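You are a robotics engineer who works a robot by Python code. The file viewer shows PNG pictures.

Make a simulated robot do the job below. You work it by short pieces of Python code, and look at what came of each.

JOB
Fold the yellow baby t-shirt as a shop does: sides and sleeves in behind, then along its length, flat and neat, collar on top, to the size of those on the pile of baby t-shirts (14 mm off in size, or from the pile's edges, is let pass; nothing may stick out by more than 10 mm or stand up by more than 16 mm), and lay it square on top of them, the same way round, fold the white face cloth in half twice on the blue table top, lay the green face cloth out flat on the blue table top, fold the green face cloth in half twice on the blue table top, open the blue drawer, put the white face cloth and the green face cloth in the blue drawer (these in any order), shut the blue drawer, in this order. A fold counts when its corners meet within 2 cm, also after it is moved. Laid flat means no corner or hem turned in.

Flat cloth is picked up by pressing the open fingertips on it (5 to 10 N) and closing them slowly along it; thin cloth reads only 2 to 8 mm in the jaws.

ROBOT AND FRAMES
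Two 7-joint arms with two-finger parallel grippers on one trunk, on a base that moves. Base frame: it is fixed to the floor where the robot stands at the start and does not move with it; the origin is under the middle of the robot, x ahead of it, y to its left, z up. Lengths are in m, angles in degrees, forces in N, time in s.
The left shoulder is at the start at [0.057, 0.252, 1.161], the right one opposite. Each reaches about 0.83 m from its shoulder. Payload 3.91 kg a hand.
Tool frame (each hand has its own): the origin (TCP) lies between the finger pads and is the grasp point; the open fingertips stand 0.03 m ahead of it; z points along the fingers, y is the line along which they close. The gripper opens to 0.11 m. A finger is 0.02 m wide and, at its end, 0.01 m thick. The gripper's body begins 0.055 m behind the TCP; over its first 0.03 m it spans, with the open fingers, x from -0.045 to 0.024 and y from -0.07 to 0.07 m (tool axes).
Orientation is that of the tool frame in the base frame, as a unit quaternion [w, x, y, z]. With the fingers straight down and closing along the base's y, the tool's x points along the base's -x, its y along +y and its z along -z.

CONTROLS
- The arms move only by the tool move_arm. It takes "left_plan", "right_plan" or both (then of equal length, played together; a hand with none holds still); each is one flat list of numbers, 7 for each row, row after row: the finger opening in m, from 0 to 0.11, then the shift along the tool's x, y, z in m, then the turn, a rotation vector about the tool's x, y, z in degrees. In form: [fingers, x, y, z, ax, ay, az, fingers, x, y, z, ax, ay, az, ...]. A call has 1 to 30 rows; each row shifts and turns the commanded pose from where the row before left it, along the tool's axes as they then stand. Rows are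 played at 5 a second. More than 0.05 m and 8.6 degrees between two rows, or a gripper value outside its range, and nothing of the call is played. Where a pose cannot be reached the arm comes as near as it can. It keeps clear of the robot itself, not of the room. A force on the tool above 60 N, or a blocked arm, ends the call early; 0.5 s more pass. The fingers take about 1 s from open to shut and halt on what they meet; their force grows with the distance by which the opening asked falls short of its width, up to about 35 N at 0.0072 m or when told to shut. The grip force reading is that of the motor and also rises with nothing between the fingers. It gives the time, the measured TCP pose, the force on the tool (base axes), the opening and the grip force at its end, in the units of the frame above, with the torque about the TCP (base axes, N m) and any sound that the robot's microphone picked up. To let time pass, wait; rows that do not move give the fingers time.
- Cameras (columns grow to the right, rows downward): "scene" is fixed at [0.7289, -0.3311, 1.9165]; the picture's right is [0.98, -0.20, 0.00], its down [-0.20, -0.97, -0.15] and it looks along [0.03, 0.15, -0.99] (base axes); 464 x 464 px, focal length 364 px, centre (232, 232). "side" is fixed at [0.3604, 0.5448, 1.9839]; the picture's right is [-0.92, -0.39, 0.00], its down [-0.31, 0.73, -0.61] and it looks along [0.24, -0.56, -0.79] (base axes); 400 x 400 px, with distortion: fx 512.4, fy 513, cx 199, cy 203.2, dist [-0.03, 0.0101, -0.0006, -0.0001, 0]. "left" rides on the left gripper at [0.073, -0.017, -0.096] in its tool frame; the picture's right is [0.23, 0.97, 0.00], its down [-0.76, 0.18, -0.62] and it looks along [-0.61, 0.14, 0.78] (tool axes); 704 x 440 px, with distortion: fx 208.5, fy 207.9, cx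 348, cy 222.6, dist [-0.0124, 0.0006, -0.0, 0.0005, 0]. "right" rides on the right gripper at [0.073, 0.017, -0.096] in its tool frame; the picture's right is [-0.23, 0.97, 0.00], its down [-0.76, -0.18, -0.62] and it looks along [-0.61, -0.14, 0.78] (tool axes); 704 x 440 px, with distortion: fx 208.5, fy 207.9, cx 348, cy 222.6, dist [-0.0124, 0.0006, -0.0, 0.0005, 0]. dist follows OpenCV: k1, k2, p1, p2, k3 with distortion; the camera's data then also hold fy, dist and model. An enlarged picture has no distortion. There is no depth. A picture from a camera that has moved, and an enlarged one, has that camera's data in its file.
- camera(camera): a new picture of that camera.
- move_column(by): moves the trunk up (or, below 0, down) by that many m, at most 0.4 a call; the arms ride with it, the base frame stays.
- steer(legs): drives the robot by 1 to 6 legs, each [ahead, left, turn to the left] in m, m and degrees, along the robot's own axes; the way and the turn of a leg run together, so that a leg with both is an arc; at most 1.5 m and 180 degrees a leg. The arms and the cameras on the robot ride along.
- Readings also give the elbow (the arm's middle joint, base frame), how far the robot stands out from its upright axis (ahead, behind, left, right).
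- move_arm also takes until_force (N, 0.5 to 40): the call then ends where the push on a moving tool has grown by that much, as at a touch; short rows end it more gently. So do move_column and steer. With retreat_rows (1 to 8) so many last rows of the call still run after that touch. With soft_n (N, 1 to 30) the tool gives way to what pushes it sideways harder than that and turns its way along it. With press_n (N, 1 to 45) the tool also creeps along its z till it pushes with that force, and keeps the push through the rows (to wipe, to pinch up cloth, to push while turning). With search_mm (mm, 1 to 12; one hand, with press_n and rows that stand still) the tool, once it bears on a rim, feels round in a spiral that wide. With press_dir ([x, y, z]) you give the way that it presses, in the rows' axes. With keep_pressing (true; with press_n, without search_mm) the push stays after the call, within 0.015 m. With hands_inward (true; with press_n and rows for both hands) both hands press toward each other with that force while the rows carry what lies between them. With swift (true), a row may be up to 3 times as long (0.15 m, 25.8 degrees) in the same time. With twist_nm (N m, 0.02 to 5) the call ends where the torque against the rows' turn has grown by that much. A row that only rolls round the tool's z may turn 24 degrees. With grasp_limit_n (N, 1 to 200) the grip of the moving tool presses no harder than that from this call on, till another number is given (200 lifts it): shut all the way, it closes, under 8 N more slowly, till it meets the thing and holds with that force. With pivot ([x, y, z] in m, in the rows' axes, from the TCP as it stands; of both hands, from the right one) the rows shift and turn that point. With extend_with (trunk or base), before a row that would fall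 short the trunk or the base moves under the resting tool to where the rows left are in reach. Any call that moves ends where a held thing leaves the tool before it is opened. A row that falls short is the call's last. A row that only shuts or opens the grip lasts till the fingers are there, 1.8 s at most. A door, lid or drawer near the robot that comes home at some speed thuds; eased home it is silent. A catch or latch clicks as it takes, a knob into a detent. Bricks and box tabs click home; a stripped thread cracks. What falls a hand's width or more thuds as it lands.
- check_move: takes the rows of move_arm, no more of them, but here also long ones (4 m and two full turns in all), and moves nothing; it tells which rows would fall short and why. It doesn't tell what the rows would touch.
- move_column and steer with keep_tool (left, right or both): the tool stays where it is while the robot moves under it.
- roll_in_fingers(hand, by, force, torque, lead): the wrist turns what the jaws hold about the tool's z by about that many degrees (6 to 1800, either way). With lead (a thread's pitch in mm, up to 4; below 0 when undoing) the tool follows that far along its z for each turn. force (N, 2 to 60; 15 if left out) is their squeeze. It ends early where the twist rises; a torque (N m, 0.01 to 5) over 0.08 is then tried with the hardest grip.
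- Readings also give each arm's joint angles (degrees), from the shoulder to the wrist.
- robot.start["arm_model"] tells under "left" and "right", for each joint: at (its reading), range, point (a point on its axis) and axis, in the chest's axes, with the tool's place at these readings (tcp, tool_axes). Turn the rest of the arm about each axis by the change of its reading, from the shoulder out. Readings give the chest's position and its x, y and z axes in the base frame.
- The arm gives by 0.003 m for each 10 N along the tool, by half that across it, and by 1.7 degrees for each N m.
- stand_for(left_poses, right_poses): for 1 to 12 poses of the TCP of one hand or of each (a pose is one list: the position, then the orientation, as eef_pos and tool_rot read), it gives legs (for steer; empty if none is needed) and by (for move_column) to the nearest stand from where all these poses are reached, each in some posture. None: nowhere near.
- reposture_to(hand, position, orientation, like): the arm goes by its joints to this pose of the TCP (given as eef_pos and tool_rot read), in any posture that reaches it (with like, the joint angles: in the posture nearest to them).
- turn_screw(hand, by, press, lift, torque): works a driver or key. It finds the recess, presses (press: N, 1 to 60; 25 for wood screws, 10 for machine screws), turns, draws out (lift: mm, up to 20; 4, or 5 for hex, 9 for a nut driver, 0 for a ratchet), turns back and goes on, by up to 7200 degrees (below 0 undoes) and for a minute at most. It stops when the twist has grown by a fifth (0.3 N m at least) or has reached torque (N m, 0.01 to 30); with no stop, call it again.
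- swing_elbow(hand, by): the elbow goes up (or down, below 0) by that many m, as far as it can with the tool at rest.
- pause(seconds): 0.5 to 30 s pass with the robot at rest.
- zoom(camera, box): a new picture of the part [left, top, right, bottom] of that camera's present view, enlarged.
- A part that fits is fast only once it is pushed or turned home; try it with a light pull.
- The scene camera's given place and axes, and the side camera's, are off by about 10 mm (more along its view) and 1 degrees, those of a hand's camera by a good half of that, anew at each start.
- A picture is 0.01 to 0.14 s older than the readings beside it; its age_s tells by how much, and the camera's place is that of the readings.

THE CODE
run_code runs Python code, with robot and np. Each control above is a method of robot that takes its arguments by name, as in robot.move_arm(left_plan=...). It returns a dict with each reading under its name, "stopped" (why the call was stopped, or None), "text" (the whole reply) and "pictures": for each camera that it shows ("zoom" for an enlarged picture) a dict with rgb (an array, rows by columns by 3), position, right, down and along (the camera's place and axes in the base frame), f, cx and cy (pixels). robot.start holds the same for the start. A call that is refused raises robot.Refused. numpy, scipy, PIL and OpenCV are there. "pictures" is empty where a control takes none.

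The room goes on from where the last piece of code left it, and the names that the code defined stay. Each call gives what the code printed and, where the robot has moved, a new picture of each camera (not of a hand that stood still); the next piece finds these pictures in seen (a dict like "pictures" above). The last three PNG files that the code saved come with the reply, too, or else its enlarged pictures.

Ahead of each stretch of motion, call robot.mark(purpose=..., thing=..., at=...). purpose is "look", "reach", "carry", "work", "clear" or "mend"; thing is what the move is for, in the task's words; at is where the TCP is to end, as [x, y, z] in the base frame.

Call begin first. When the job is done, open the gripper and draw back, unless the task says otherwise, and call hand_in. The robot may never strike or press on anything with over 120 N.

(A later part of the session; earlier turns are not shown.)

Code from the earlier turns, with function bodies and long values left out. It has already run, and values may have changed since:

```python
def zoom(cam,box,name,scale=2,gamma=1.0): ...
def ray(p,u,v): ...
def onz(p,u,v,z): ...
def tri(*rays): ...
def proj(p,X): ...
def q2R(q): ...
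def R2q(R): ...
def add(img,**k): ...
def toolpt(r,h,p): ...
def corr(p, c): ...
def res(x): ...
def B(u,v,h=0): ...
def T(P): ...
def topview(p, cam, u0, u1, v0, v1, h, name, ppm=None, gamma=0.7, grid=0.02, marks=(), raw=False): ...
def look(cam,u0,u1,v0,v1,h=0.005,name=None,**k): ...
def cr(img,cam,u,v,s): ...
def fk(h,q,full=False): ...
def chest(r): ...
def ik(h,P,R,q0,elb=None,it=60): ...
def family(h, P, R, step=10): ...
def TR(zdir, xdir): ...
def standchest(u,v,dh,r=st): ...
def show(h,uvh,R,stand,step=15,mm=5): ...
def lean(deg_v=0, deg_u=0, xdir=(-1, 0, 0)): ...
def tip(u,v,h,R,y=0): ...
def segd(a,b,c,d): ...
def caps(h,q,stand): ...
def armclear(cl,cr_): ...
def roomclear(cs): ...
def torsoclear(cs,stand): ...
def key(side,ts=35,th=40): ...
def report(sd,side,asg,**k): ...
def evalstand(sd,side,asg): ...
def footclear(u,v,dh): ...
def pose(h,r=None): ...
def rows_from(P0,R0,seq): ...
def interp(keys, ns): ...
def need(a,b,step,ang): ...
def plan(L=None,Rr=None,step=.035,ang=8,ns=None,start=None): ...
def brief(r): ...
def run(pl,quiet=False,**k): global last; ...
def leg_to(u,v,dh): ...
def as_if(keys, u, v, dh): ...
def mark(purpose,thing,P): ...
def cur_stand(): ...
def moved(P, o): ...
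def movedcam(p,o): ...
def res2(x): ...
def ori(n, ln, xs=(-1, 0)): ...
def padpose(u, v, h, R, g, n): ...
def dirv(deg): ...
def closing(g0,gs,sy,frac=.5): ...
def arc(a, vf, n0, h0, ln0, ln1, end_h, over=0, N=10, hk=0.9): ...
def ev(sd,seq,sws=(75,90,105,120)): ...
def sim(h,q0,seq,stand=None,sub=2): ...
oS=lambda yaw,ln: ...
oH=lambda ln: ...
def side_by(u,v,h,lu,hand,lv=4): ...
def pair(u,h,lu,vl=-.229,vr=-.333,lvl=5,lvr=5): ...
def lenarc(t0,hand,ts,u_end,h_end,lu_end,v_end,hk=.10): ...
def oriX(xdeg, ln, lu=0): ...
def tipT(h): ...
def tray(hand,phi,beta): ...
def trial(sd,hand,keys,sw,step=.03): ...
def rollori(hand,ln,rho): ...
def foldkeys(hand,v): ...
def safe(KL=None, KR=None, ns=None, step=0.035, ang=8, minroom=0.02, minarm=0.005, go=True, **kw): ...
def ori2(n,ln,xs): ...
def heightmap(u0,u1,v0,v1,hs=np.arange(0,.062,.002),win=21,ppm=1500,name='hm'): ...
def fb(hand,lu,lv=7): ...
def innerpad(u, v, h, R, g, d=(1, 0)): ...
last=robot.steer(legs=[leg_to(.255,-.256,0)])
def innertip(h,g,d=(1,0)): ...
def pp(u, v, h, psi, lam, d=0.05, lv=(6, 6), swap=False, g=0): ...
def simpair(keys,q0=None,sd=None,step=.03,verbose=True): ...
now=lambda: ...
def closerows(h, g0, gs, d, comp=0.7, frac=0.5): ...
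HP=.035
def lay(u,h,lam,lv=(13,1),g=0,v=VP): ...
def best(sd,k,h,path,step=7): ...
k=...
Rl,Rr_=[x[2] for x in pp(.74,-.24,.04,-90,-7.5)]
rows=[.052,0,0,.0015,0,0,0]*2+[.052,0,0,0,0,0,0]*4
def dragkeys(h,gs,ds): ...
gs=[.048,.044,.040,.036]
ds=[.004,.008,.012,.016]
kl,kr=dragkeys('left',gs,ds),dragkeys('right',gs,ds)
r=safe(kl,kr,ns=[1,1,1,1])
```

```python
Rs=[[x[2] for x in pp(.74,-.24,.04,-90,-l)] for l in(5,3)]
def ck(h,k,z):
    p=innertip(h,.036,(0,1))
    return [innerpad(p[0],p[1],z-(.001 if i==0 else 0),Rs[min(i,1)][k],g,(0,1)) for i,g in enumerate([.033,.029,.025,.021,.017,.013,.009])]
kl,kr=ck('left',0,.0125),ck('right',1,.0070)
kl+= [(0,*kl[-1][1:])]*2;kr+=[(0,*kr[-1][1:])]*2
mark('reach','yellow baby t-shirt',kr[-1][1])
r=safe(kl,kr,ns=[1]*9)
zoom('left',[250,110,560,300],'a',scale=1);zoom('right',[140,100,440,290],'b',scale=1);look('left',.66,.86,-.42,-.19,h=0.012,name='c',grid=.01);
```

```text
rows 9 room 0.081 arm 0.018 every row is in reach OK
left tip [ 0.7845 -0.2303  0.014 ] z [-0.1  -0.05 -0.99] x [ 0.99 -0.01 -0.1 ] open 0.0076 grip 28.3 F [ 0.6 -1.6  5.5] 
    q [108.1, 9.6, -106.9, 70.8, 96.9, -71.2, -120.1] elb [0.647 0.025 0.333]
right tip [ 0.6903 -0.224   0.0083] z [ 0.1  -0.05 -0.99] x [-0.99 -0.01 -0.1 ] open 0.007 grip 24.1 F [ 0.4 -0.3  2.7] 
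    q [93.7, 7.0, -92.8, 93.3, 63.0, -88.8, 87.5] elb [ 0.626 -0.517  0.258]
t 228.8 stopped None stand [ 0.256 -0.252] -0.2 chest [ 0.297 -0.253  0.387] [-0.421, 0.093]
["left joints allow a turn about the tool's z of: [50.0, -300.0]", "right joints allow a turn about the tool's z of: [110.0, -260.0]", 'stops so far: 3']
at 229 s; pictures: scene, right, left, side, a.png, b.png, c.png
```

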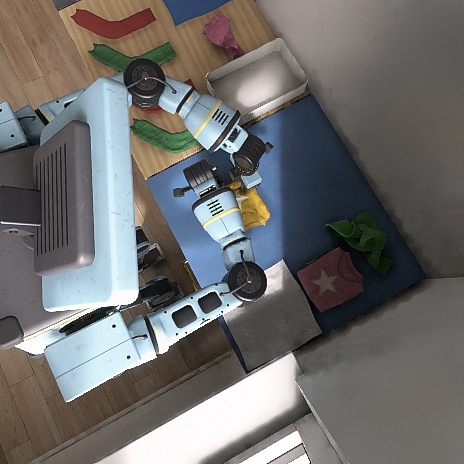

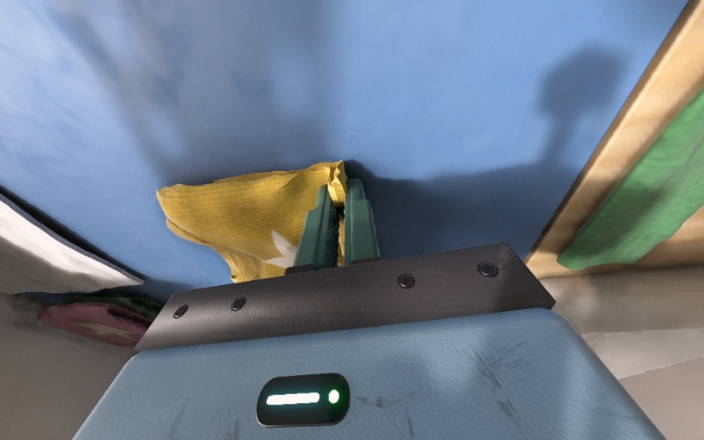

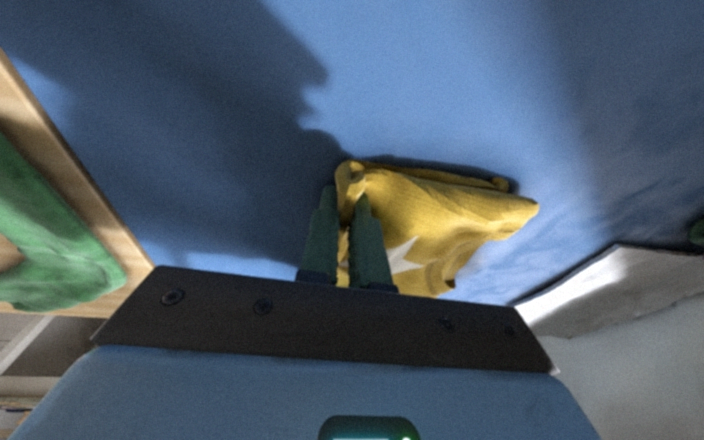

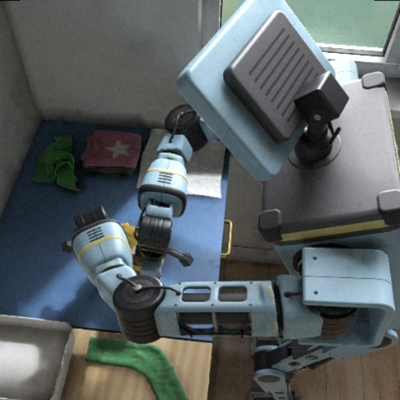

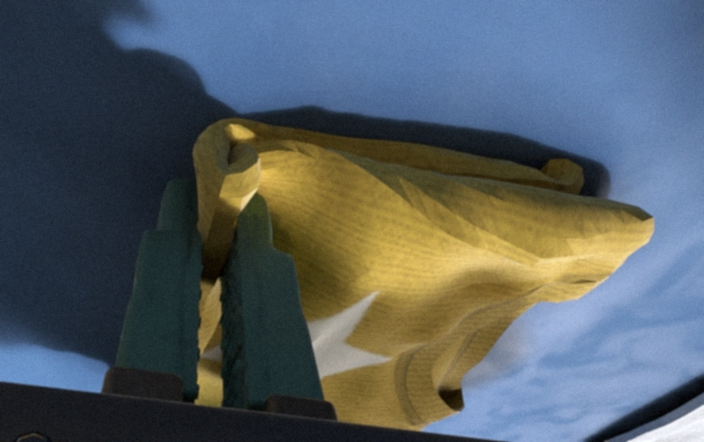

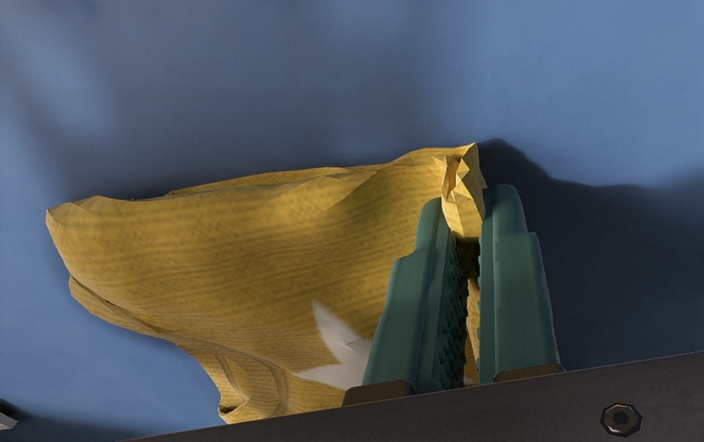

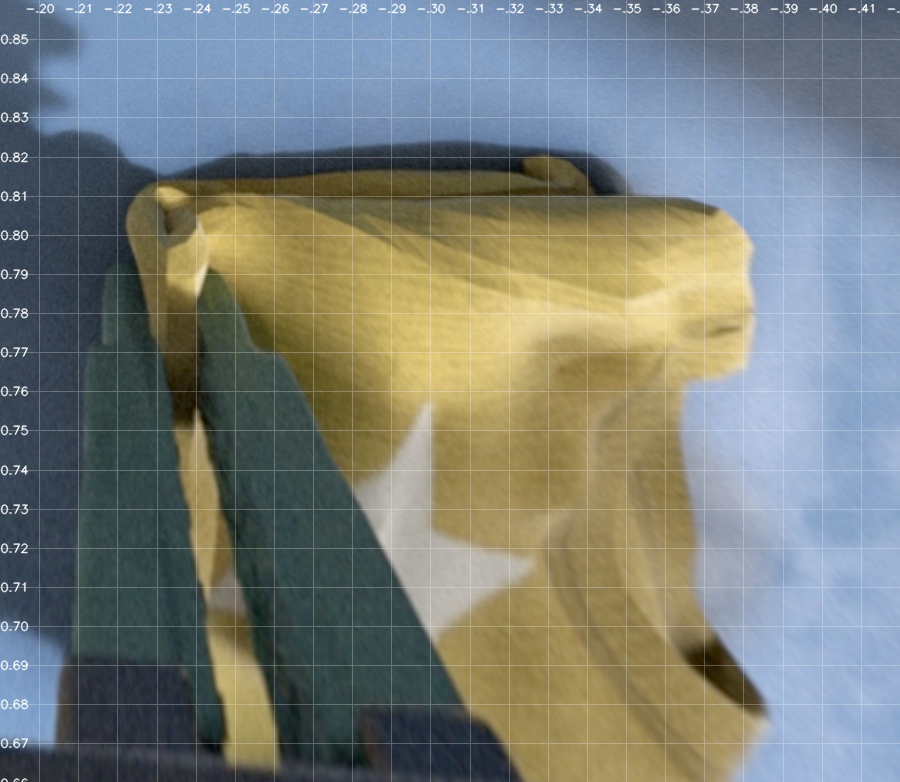

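```python
D=.050
kl_=[pp(.7375,-.236,.055,-90,-4,d=.051),pp(.745,-.265,.14,-90,-2,d=.051),pp(.765,-.275,.20,-75,0,d=.051),pp(.81,-.265,.235,-25,-10,d=D,lv=(9,4)),pp(.88,-.252,.24,27,-25,d=D,lv=(13,1))]
q1=simpair([now()]+kl_)
def swv(h,q,P,R,sd):
    c,cR=sd;F=family(h,cR.T@(P-c),cR.T@R,3);return min(F,key=lambda f:np.abs(f[1]-q).max())
for k,h in enumerate(('left','right')): print(h,swv(h,q1[h],*kl_[-1][k][1:],cur_stand())[0])
SD=standchest(.295,-.28,-27);c0,R0=cur_stand();c1,R1=SD
ride=lambda p:(p[0],c1+R1@(R0.T@(p[1]-c0)),R1@R0.T@p[2])
start=[ride(p) for p in kl_[-1]];print([T(p[1]+.03*p[2][:,2]).round(3) for p in start])
path=[lay(.978,HP+.19,38),lay(.975,HP+.15,38),lay(.95,HP+.118,36),lay(.89,HP+.075,30),lay(.85,HP+.042,25),lay(.823,HP+.015,20),lay(.79,HP+.04,10)]
F=family('right',R0.T@(kl_[-1][1][1]-c0),R0.T@kl_[-1][1][2],3)
for sw in(120,129,135,141,147):
    f=[f for f in F if f[0]==sw and f[1][5]<0]
    if not f: continue
    print('swivel',sw,f[0][1].round(),'elbow',T(caps('right',f[0][1],SD)[0][1]).round(3));simpair([start]+path,{'left':q1['left'],'right':f[0][1]},SD)
```

```text
1 n 2 err 0.000 0.000 arm 0.020 room 0.106 torso 0.074 [ 112   11 -105   74   99  -74 -119] [ 98   9 -90  98  67 -94  89]
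2 n 4 err 0.000 0.000 arm 0.018 room 0.137 torso 0.058 [ 119    6 -101   69  104  -83 -118] [104  15 -82 105  75 -99  88]
3 n 3 err 0.000 0.000 arm 0.025 room 0.127 torso 0.050 [ 125    4  -99   63  109  -89 -107] [ 109   19  -77  105   82 -100   68]
4 n 7 err 0.000 0.000 arm 0.022 room 0.127 torso 0.055 [ 130   19 -100   81  107  -74  -56] [115  19 -79  93  81 -99   6]
5 n 7 err 0.000 0.000 arm 0.034 room 0.122 torso 0.078 [ 139   16 -112   92   86  -68   12] [115  18 -79  76  76 -78 -59]
left 129
right 90
[array([ 0.848, -0.508,  0.248]), array([ 0.855, -0.612,  0.244])]
swivel 120 [ 133.   17. -109.   76.   99.  -59.  -58.] elbow [ 0.479 -0.734  0.477]
1 n 5 err 0.000 0.000 arm 0.033 room 0.049 torso 0.043 [ 129    2 -117   57   79  -61   -3] [ 120    1 -103   32  102  -50  -87]
2 n 2 err 0.000 0.000 arm 0.033 room 0.050 torso 0.043 [ 126    1 -119   58   76  -59    1] [ 116    2 -105   35  101  -46  -85]
3 n 2 err 0.000 0.000 arm 0.034 room 0.038 torso 0.046 [ 125    2 -120   63   74  -58    6] [ 117    8 -108   46   97  -43  -77]
4 n 3 err 0.000 0.000 arm 0.034 room 0.024 torso 0.048 [ 123    2 -119   72   74  -58   14] [ 118   16 -114   63   93  -43  -66]
5 n 2 err 0.000 0.000 arm 0.036 room 0.020 torso 0.050 [ 121    2 -119   75   74  -58   18] [ 118   19 -116   70   91  -44  -63]
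6 n 2 err 0.000 0.000 arm 0.037 room 0.020 torso 0.052 [ 118    2 -118   76   76  -56   18] [ 117   20 -118   72   92  -47  -63]
7 n 2 err 0.000 0.000 arm 0.038 room 0.019 torso 0.055 [ 119    5 -113   78   86  -58   13] [ 120   20 -117   73  100  -59  -67]
swivel 129 [ 138.   15. -118.   76.  106.  -54.  -60.] elbow [ 0.478 -0.722  0.502]
1 n 5 err 0.000 0.000 arm 0.033 room 0.050 torso 0.043 [ 129    2 -117   57   79  -61   -3] [ 122    1 -111   32  110  -47  -88]
2 n 2 err 0.000 0.000 arm 0.033 room 0.050 torso 0.043 [ 126    1 -119   58   76  -59    1] [ 119    2 -112   35  109  -43  -86]
3 n 2 err 0.000 0.000 arm 0.034 room 0.040 torso 0.046 [ 125    2 -120   63   74  -58    6] [ 119    7 -116   46  105  -40  -78]
4 n 3 err 0.000 0.000 arm 0.034 room 0.027 torso 0.048 [ 123    2 -119   72   74  -58   14] [ 122   14 -123   63  101  -38  -67]
5 n 2 err 0.000 0.000 arm 0.036 room 0.023 torso 0.050 [ 121    2 -119   75   74  -58   18] [ 123   16 -126   70   99  -39  -64]
6 n 2 err 0.000 0.000 arm 0.037 room 0.023 torso 0.052 [ 118    2 -118   76   76  -56   18] [ 121   17 -127   72  100  -41  -64]
7 n 2 err 0.000 0.000 arm 0.038 room 0.022 torso 0.055 [ 119    5 -113   78   86  -58   13] [ 125   18 -125   73  108  -53  -68]
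swivel 135 [ 142.   13. -124.   76.  112.  -50.  -61.] elbow [ 0.478 -0.711  0.517]
1 n 5 err 0.000 0.000 arm 0.033 room 0.050 torso 0.041 [ 129    2 -117   57   79  -61   -3] [ 123    0 -116   32  116  -46  -88]
2 n 2 err 0.000 0.000 arm 0.033 room 0.050 torso 0.043 [ 126    1 -119   58   76  -59    1] [ 120    1 -117   35  114  -42  -87]
3 n 2 err 0.000 0.000 arm 0.034 room 0.043 torso 0.046 [ 125    2 -120   63   74  -58    6] [ 121    6 -121   46  111  -38  -79]
4 n 3 err 0.000 0.000 arm 0.034 room 0.031 torso 0.048 [ 123    2 -119   72   74  -58   14] [ 125   12 -128   63  107  -35  -68]
5 n 2 err 0.000 0.000 arm 0.036 room 0.027 torso 0.050 [ 121    2 -119   75   74  -58   18] [ 125   14 -132   70  105  -35  -65]
6 n 2 err 0.000 0.000 arm 0.037 room 0.026 torso 0.052 [ 118    2 -118   76   76  -56   18] [ 124   15 -133   72  106  -37  -65]
7 n 2 err 0.000 0.000 arm 0.038 room 0.025 torso 0.055 [ 119    5 -113   78   86  -58   13] [ 127   16 -131   73  113  -50  -70]
swivel 141 [ 144.   11. -129.   76.  118.  -47.  -63.] elbow [ 0.478 -0.7    0.531]
1 n 5 err 0.000 0.000 arm 0.033 room 0.050 torso 0.039 [ 129    2 -117   57   79  -61   -3] [ 124   -1 -121   32  122  -45  -89]
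2 n 2 err 0.000 0.000 arm 0.033 room 0.050 torso 0.043 [ 126    1 -119   58   76  -59    1] [ 121    0 -122   35  120  -40  -88]
3 n 2 err 0.000 0.000 arm 0.034 room 0.045 torso 0.046 [ 125    2 -120   63   74  -58    6] [ 123    5 -127   46  117  -36  -81]
4 n 3 err 0.000 0.000 arm 0.034 room 0.034 torso 0.048 [ 123    2 -119   72   74  -58   14] [ 127   10 -134   63  113  -32  -70]
5 n 2 err 0.000 0.000 arm 0.036 room 0.031 torso 0.050 [ 121    2 -119   75   74  -58   18] [ 128   12 -137   70  112  -32  -67]
6 n 2 err 0.000 0.000 arm 0.037 room 0.030 torso 0.052 [ 118    2 -118   76   76  -56   18] [ 127   12 -138   72  113  -34  -67]
7 n 2 err 0.000 0.000 arm 0.038 room 0.029 torso 0.055 [ 119    5 -113   78   86  -58   13] [ 130   13 -136   73  119  -47  -72]
swivel 147 [ 147.    8. -134.   76.  125.  -43.  -66.] elbow [ 0.479 -0.686  0.543]
1 n 5 err 0.000 0.000 arm 0.033 room 0.050 torso 0.038 [ 129    2 -117   57   79  -61   -3] [ 125   -1 -126   32  128  -44  -91]
2 n 2 err 0.000 0.000 arm 0.033 room 0.050 torso 0.042 [ 126    1 -119   58   76  -59    1] [ 123   -1 -127   35  126  -39  -89]
3 n 2 err 0.000 0.000 arm 0.034 room 0.048 torso 0.046 [ 125    2 -120   63   74  -58    6] [ 124    3 -132   46  124  -34  -82]
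4 n 3 err 0.000 0.000 arm 0.034 room 0.038 torso 0.048 [ 123    2 -119   72   74  -58   14] [ 129    8 -139   63  120  -29  -73]
5 n 2 err 0.000 0.000 arm 0.036 room 0.035 torso 0.050 [ 121    2 -119   75   74  -58   18] [ 130    9 -142   70  119  -29  -70]
6 n 2 err 0.000 0.000 arm 0.037 room 0.034 torso 0.052 [ 118    2 -118   76   76  -56   18] [ 129   10 -143   72  120  -31  -70]
7 n 2 err 0.000 0.000 arm 0.038 room 0.033 torso 0.055 [ 119    5 -113   78   86  -58   13] [ 132   11 -141   73  125  -44  -74]
at 229 s; pictures: none, as the robot has not moved
```

```python
def roomclear(cs):
    m=9
    for a,b,r in cs[:5]:
        for t in np.linspace(0,1,8):
            u,v,h=T(a+(b-a)*t)
            d=[np.linalg.norm([max(0,u-.662),max(0,v+.713),max(0,h-.197,.165-h)]), np.linalg.norm([max(0,.633-u),max(0,v+.775)]),v+.86,1.165-u,np.linalg.norm([max(0,.518-u),max(0,h)])]
            m=min(m,min(d)-r)
    return m
LV=(11,-3)
kl_[-1]=pp(.875,-.262,.24,26,-25,d=D,lv=LV);kl_[-2]=pp(.81,-.268,.235,-25,-10,d=D,lv=(8,2))
q1=simpair([now()]+kl_)
SD=standchest(.292,-.268,-26);c1,R1=SD
start=[ride(p) for p in kl_[-1]];print([T(p[1]+.03*p[2][:,2]).round(3) for p in start])
path=[lay(u,h,l,LV) for u,h,l in[(.978,HP+.19,38),(.975,HP+.15,38),(.95,HP+.118,36),(.89,HP+.075,30),(.85,HP+.042,25),(.823,HP+.015,20),(.79,HP+.04,10)]]
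F=family('right',R0.T@(kl_[-1][1][1]-c0),R0.T@kl_[-1][1][2],3)
f=[f for f in F if f[0]==138 and f[1][5]<0];print(T(caps('right',f[0][1],SD)[0][1]).round(3))
simpair([start]+path,{'left':q1['left'],'right':f[0][1]},SD)
mark('carry','yellow baby t-shirt',kl_[-1][1][1])
r=safe([x[0] for x in kl_],[x[1] for x in kl_],ns=[4,5,4,7,7])
if r: zoom('left',[200,0,520,300],'a',scale=1);zoom('right',[170,0,490,300],'b',scale=1);zoom('side',[20,110,180,270],'c',scale=1);
```

```text
1 n 2 err 0.000 0.000 arm 0.020 room 0.106 torso 0.074 [ 112   11 -105   74   99  -74 -119] [ 98   9 -90  98  67 -94  89]
2 n 4 err 0.000 0.000 arm 0.018 room 0.137 torso 0.058 [ 119    6 -101   69  104  -83 -118] [104  15 -82 105  75 -99  88]
3 n 3 err 0.000 0.000 arm 0.024 room 0.125 torso 0.050 [ 125    4  -99   63  109  -89 -107] [ 109   19  -77  105   82 -100   68]
4 n 7 err 0.000 0.000 arm 0.021 room 0.126 torso 0.055 [ 130   18 -101   81  106  -74  -55] [ 116   18  -79   91   81 -100    6]
5 n 7 err 0.000 0.000 arm 0.024 room 0.123 torso 0.072 [ 139   14 -112   91   87  -69   12] [116  19 -81  80  73 -80 -55]
[array([ 0.841, -0.493,  0.248]), array([ 0.848, -0.597,  0.244])]
[ 0.478 -0.693  0.528]
1 n 6 err 0.000 0.000 arm 0.023 room 0.062 torso 0.028 [ 127   -4 -116   48   81  -62   -8] [ 124    1 -118   34  113  -45  -85]
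2 n 2 err 0.000 0.000 arm 0.023 room 0.062 torso 0.029 [ 124   -5 -118   49   79  -60   -4] [ 121    2 -119   36  111  -41  -82]
3 n 2 err 0.000 0.000 arm 0.023 room 0.054 torso 0.032 [ 123   -4 -119   54   77  -59    1] [ 122    6 -124   47  108  -37  -75]
4 n 3 err 0.000 0.000 arm 0.024 room 0.038 torso 0.035 [ 122   -3 -119   64   77  -60   10] [ 126   12 -131   64  103  -35  -64]
5 n 2 err 0.000 0.000 arm 0.025 room 0.035 torso 0.038 [ 120   -3 -119   68   78  -59   13] [ 127   14 -134   71  101  -35  -60]
6 n 2 err 0.000 0.000 arm 0.025 room 0.035 torso 0.040 [ 117   -3 -118   69   79  -58   14] [ 125   15 -135   73  102  -38  -60]
7 n 2 err 0.000 0.000 arm 0.026 room 0.034 torso 0.044 [ 118    0 -112   71   89  -61    8] [ 128   16 -133   74  110  -50  -66]
rows 27 room 0.092 arm 0.018 every row is in reach OK
left tip [ 0.8491 -0.2166  0.241 ] z [ 0.45  0.03 -0.89] x [-0.36  0.92 -0.16] open 0.0073 grip 27.5 F [-0.6 -1.2 -0.5] 
    q [139.4, 13.5, -112.6, 91.5, 86.9, -68.7, 12.6] elb [0.621 0.049 0.508]
right tip [ 0.901  -0.3077  0.2392] z [ 0.4   0.14 -0.91] x [ 0.42 -0.91  0.04] open 0.0067 grip 23.6 F [-0.4  0.7 -0.2] 
    q [115.9, 19.4, -81.7, 80.2, 73.3, -79.8, -54.5] elb [ 0.638 -0.589  0.391]
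t 235.4 stopped None stand [ 0.256 -0.252] -0.2 chest [ 0.298 -0.253  0.387] [-0.421, 0.093]
["left joints allow a turn about the tool's z of: [170.0, -140.0]", "right joints allow a turn about the tool's z of: [270.0, -120.0]", 'stops so far: 3']
at 236 s; pictures: scene, right, left, side, a.png, b.png, c.png
```

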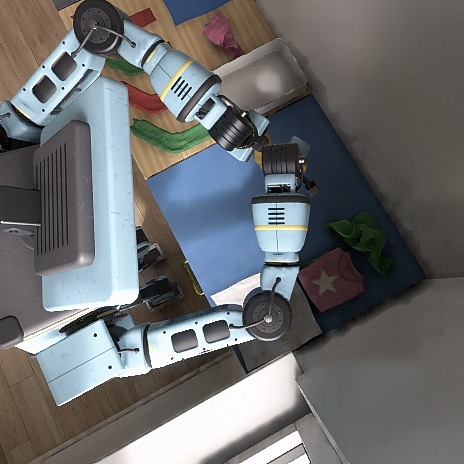

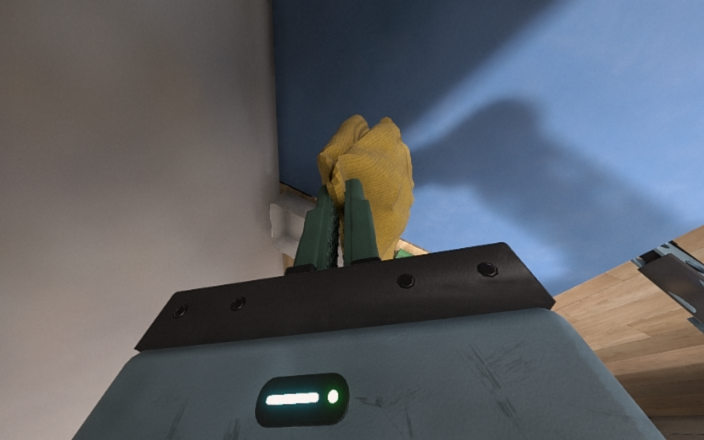

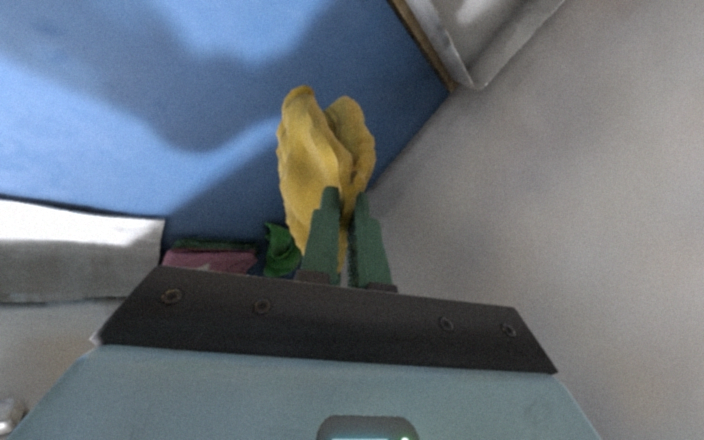

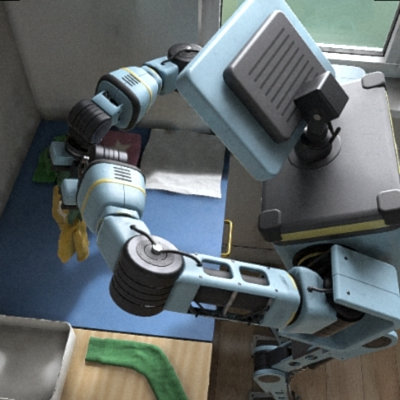

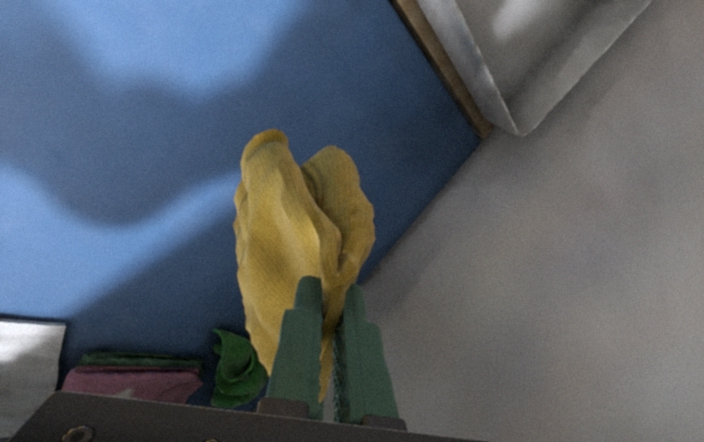

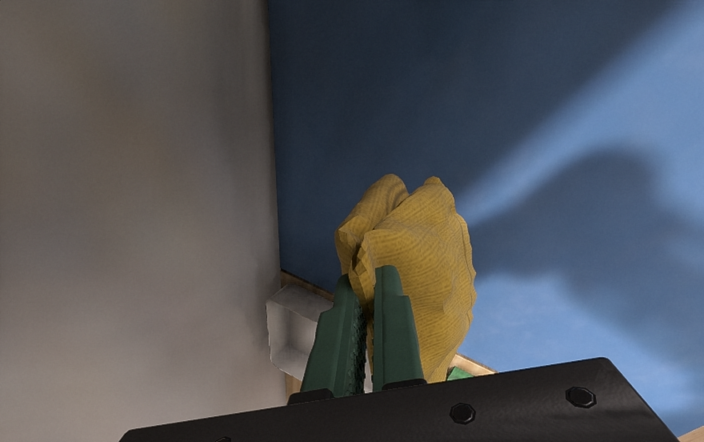

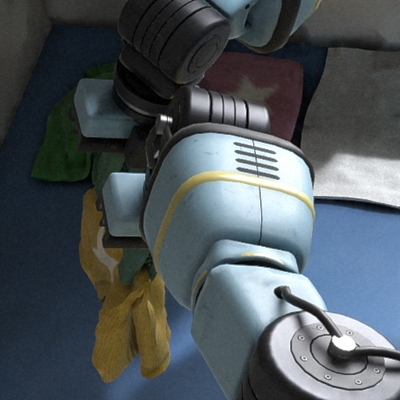

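```python
mark('carry','yellow baby t-shirt',start[1][1])
last=robot.swing_elbow(hand='right',by=.135);brief(last)
q={h:np.array(last[h+'_joint angles']) for h in('left','right')}
print('room at goal',[round(roomclear(caps(h,q[h],SD)),3) for h in q])
simpair([start]+path,q,SD);
```

```text
left tip [ 0.8493 -0.2173  0.241 ] z [ 0.45  0.03 -0.89] x [-0.36  0.92 -0.16] open 0.0073 grip 27.4 F [-0.2 -2.  -0.1] 
    q [139.4, 13.5, -112.7, 91.4, 87.1, -68.5, 12.3] elb [0.621 0.049 0.508]
right tip [ 0.9008 -0.3079  0.2391] z [ 0.4   0.15 -0.9 ] x [ 0.42 -0.91  0.04] open 0.0067 grip 23.2 F [-0.7  1.7  0. ] 
    q [144.1, 12.7, -126.4, 80.5, 108.6, -49.3, -55.1] elb [ 0.61  -0.556  0.527]
t 238.0 stopped None stand [ 0.256 -0.252] -0.2 chest [ 0.297 -0.253  0.387] [-0.421, 0.093]
['stops so far: 3']
room at goal [np.float64(0.252), np.float64(0.082)]
1 n 6 err 0.000 0.000 arm 0.023 room 0.062 torso 0.028 [ 128   -5 -117   48   82  -62   -8] [ 124    1 -118   34  113  -45  -85]
2 n 2 err 0.000 0.000 arm 0.023 room 0.062 torso 0.029 [ 124   -5 -119   49   79  -60   -4] [ 121    2 -120   36  112  -41  -83]
3 n 2 err 0.000 0.000 arm 0.023 room 0.055 torso 0.032 [ 123   -4 -120   54   78  -59    1] [ 122    6 -124   47  108  -37  -75]
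4 n 3 err 0.000 0.000 arm 0.024 room 0.039 torso 0.035 [ 122   -3 -120   64   78  -59   10] [ 126   12 -131   64  104  -35  -64]
5 n 2 err 0.000 0.000 arm 0.025 room 0.035 torso 0.038 [ 120   -3 -120   68   78  -58   13] [ 127   14 -135   71  102  -35  -60]
6 n 2 err 0.000 0.000 arm 0.025 room 0.035 torso 0.039 [ 117   -3 -119   69   80  -57   14] [ 126   14 -136   73  103  -37  -60]
7 n 2 err 0.000 0.000 arm 0.026 room 0.034 torso 0.043 [ 118    0 -113   71   90  -60    8] [ 129   15 -133   74  110  -50  -67]
at 238 s; pictures: scene, side
```

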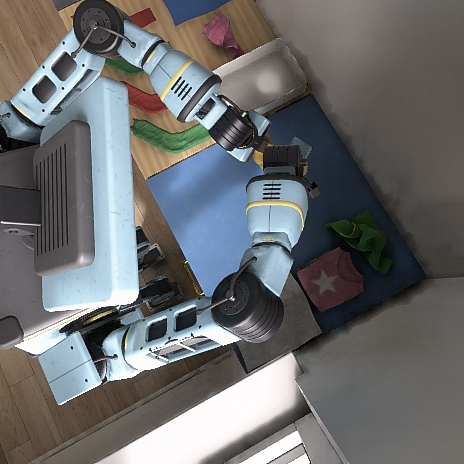

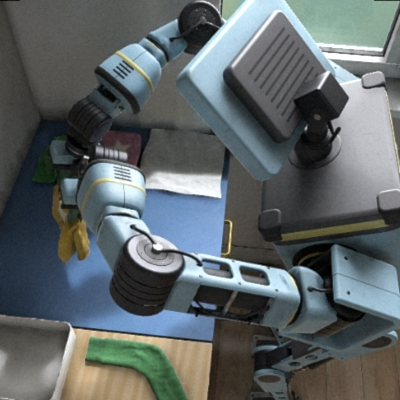

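```python
last=robot.steer(legs=[leg_to(.292,-.268,-26)]);brief(last)
look('right',.74,1.02,-.80,-.50,h=0.035,name='a',grid=.01);look('left',.74,1.02,-.80,-.50,h=0.035,name='b',grid=.01);zoom('side',[20,70,180,230],'c',scale=2);
```

```text
left tip [ 0.843  -0.4935  0.2416] z [ 0.42 -0.17 -0.89] x [ 0.07  0.99 -0.16] open 0.0073 grip 27.4 F [-1.  -2.2 -0.1] 
    q [139.4, 13.5, -112.7, 91.4, 87.1, -68.5, 12.5] elb [ 0.752 -0.154  0.508]
right tip [ 0.8499 -0.5972  0.239 ] z [ 0.42 -0.04 -0.9 ] x [-0.01 -1.    0.04] open 0.0067 grip 23.0 F [0.1 2.5 0. ] 
    q [144.0, 12.7, -126.3, 80.4, 108.4, -49.3, -55.2] elb [ 0.481 -0.695  0.526]
t 240.4 stopped None stand [ 0.293 -0.269] -25.6 chest [ 0.33  -0.286  0.387] [-0.422, 0.093]
['stops so far: 3']
at 242 s; pictures: scene, right, left, side, a.png, b.png, c.png
```

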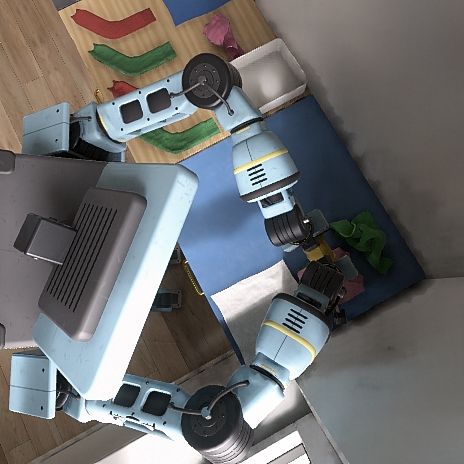

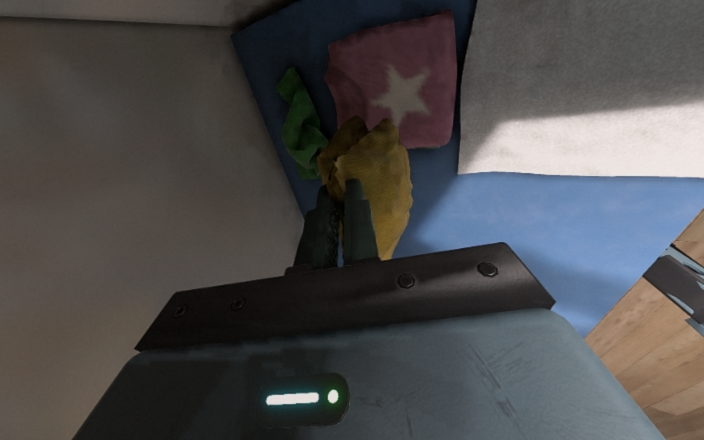

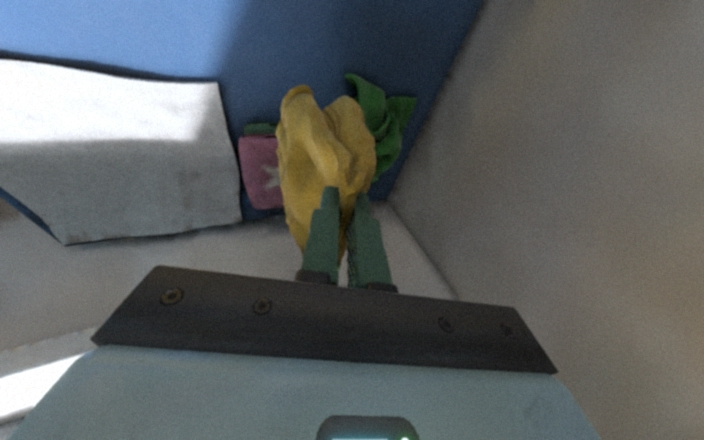

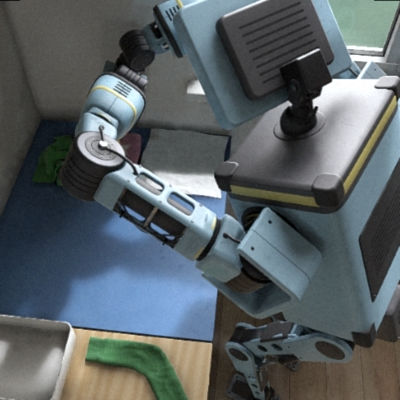

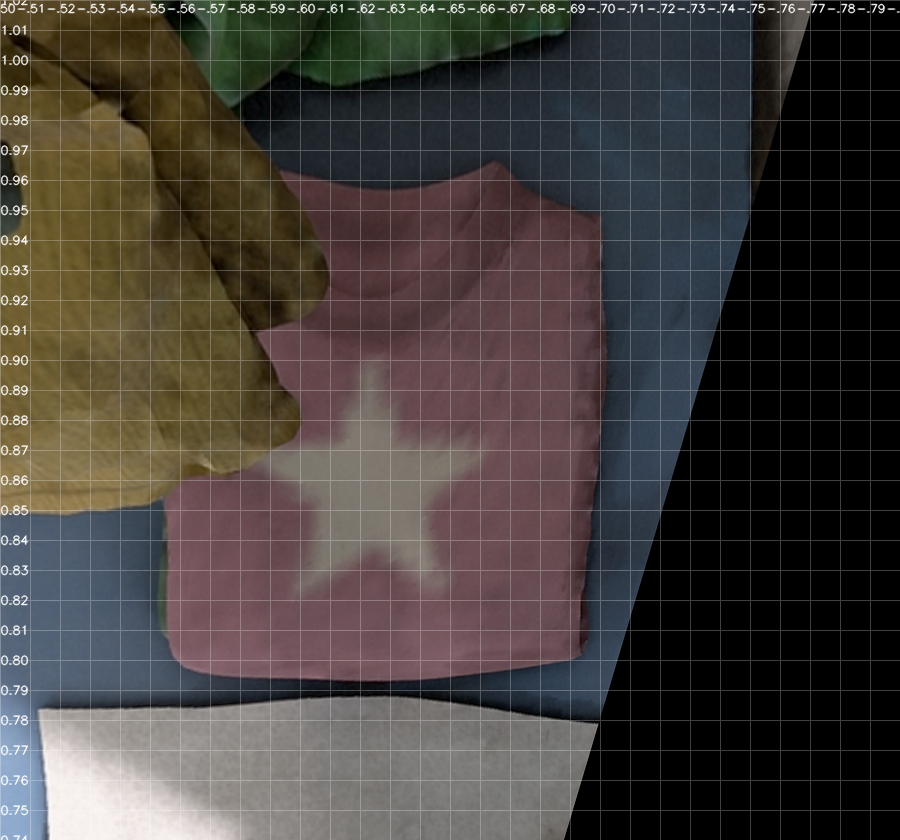

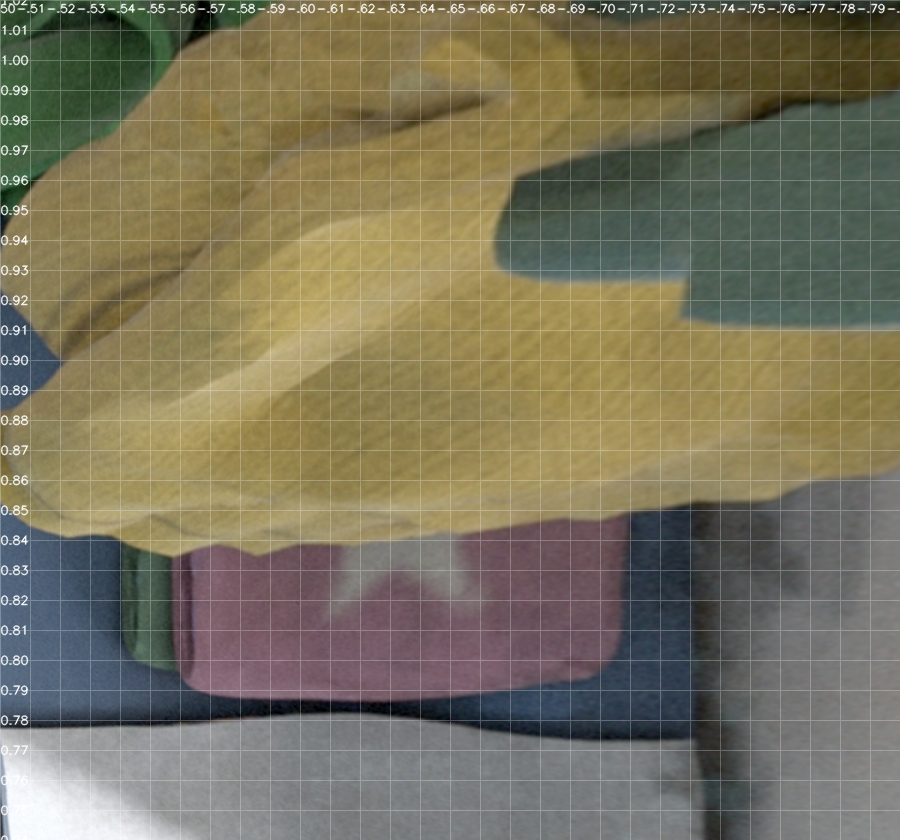

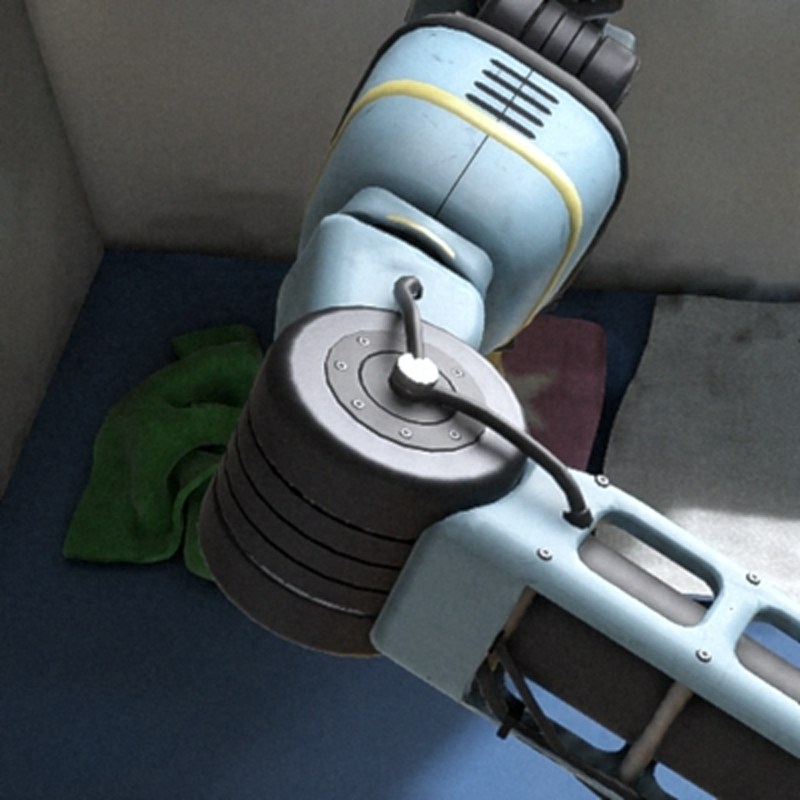

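```python
D=.049;VP=-.625
def lay(u,h,lam,g=0,v=None,lv=None): return pp(u,v or VP,h,0,-lam,d=D,lv=lv or LV,g=g)
k=[lay(.92,.238,32,v=-.59),lay(.972,.208,38)]
simpair([now()]+k)
mark('carry','yellow baby t-shirt',k[-1][1][1])
r=safe([x[0] for x in k],[x[1] for x in k],ns=[5,5])
if r:
    zoom('right',[170,0,490,300],'a',scale=1,gamma=.6);zoom('left',[200,0,520,300],'b',scale=1,gamma=.7);look('scene',.76,1.08,-.80,-.48,h=0.035,name='c',gamma=.6)
```

```text
1 n 3 err 0.000 0.000 arm 0.022 room 0.063 torso 0.048 [ 135    5 -115   70   84  -66    2] [ 135    9 -124   60  109  -47  -67]
2 n 3 err 0.000 0.000 arm 0.021 room 0.060 torso 0.028 [ 127   -5 -118   49   80  -62   -5] [ 124    4 -120   40  111  -42  -80]
rows 10 room 0.060 arm 0.021 every row is in reach OK
left tip [ 0.9679 -0.5753  0.2119] z [ 0.61 -0.15 -0.78] x [ 0.09  0.99 -0.12] open 0.0073 grip 27.6 F [-2.   0.7  0.3] 
    q [126.6, -4.7, -116.7, 49.5, 79.6, -62.2, -5.1] elb [ 0.726 -0.258  0.434]
right tip [ 0.9754 -0.6742  0.2071] z [ 0.62 -0.04 -0.79] x [-0.02 -1.    0.03] open 0.0067 grip 23.1 F [ 0.2 -0.5 -0.8] 
    q [122.8, 5.5, -114.3, 41.0, 105.0, -43.8, -79.3] elb [ 0.533 -0.671  0.414]
t 244.3 stopped None stand [ 0.293 -0.269] -25.7 chest [ 0.33  -0.286  0.387] [-0.422, 0.093]
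["left joints allow a turn about the tool's z of: [160.0, -140.0]", "right joints allow a turn about the tool's z of: [260.0, -90.0]", 'stops so far: 3']
at 245 s; pictures: scene, right, left, side, a.png, b.png, c.png
```

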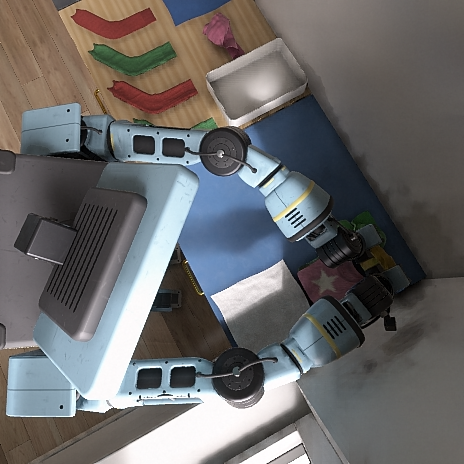

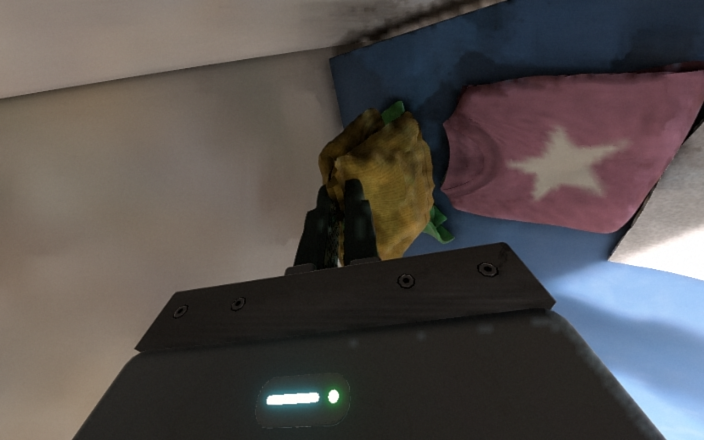

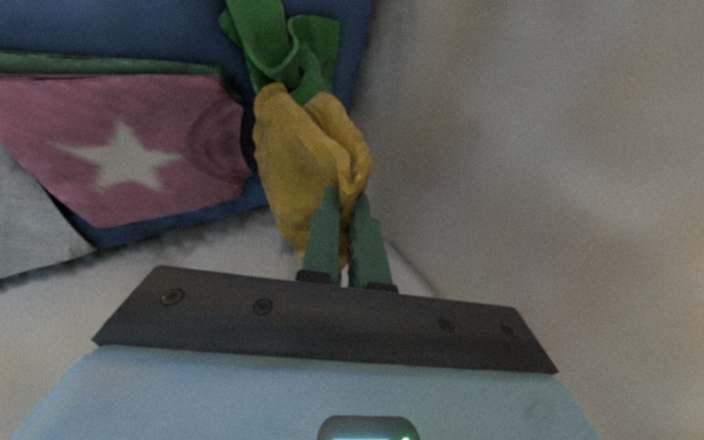

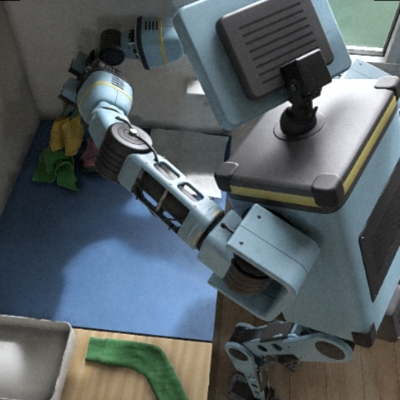

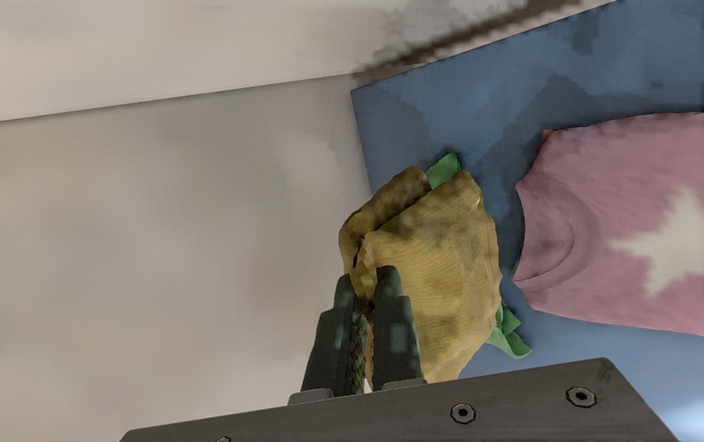

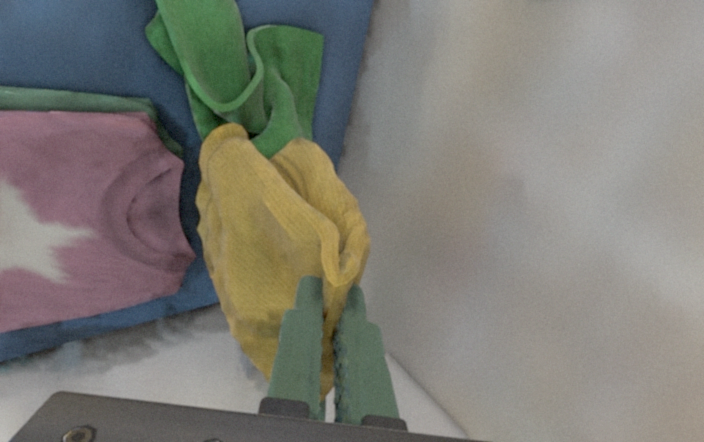

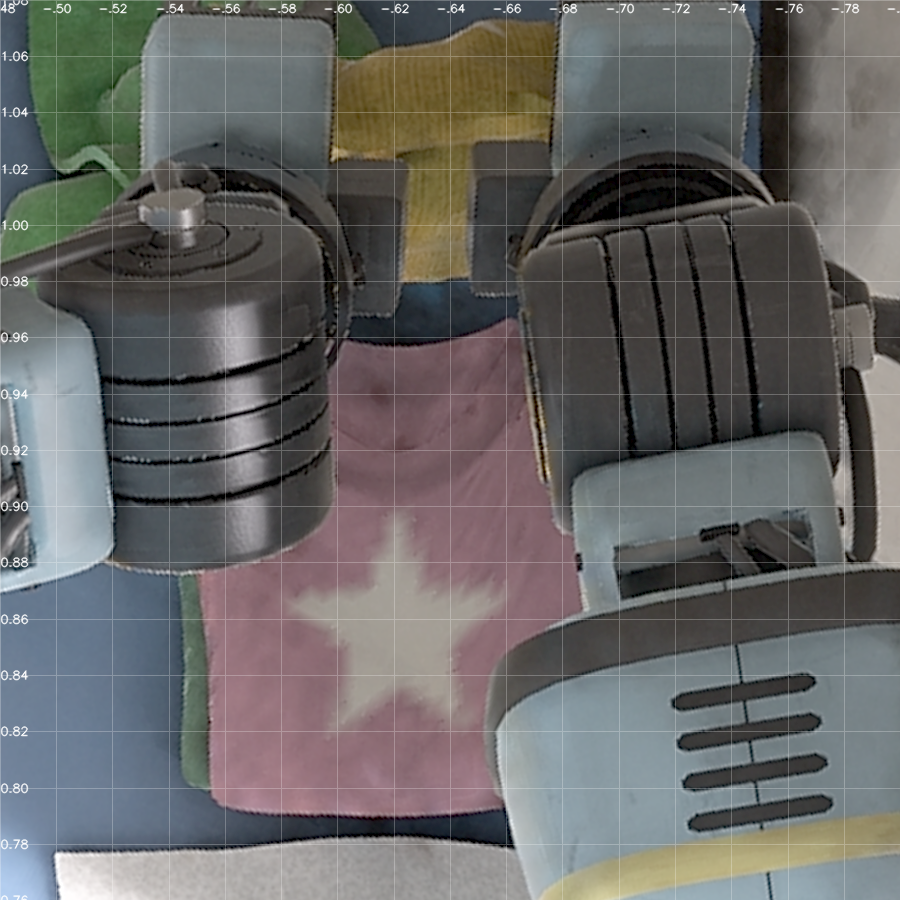

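```python
look('right',.76,1.06,-.78,-.48,h=0.035,name='a',grid=.01,gamma=.6);look('left',.76,1.06,-.78,-.48,h=0.035,name='b',grid=.01,gamma=.6);
z=zoom('side',[30,100,110,180],'c',scale=2,gamma=.6);print(z['rgb'].shape,z['f'])
```

```text
(400, 400, 3) 2543.5
at 246 s; pictures: a.png, b.png, c.png
```

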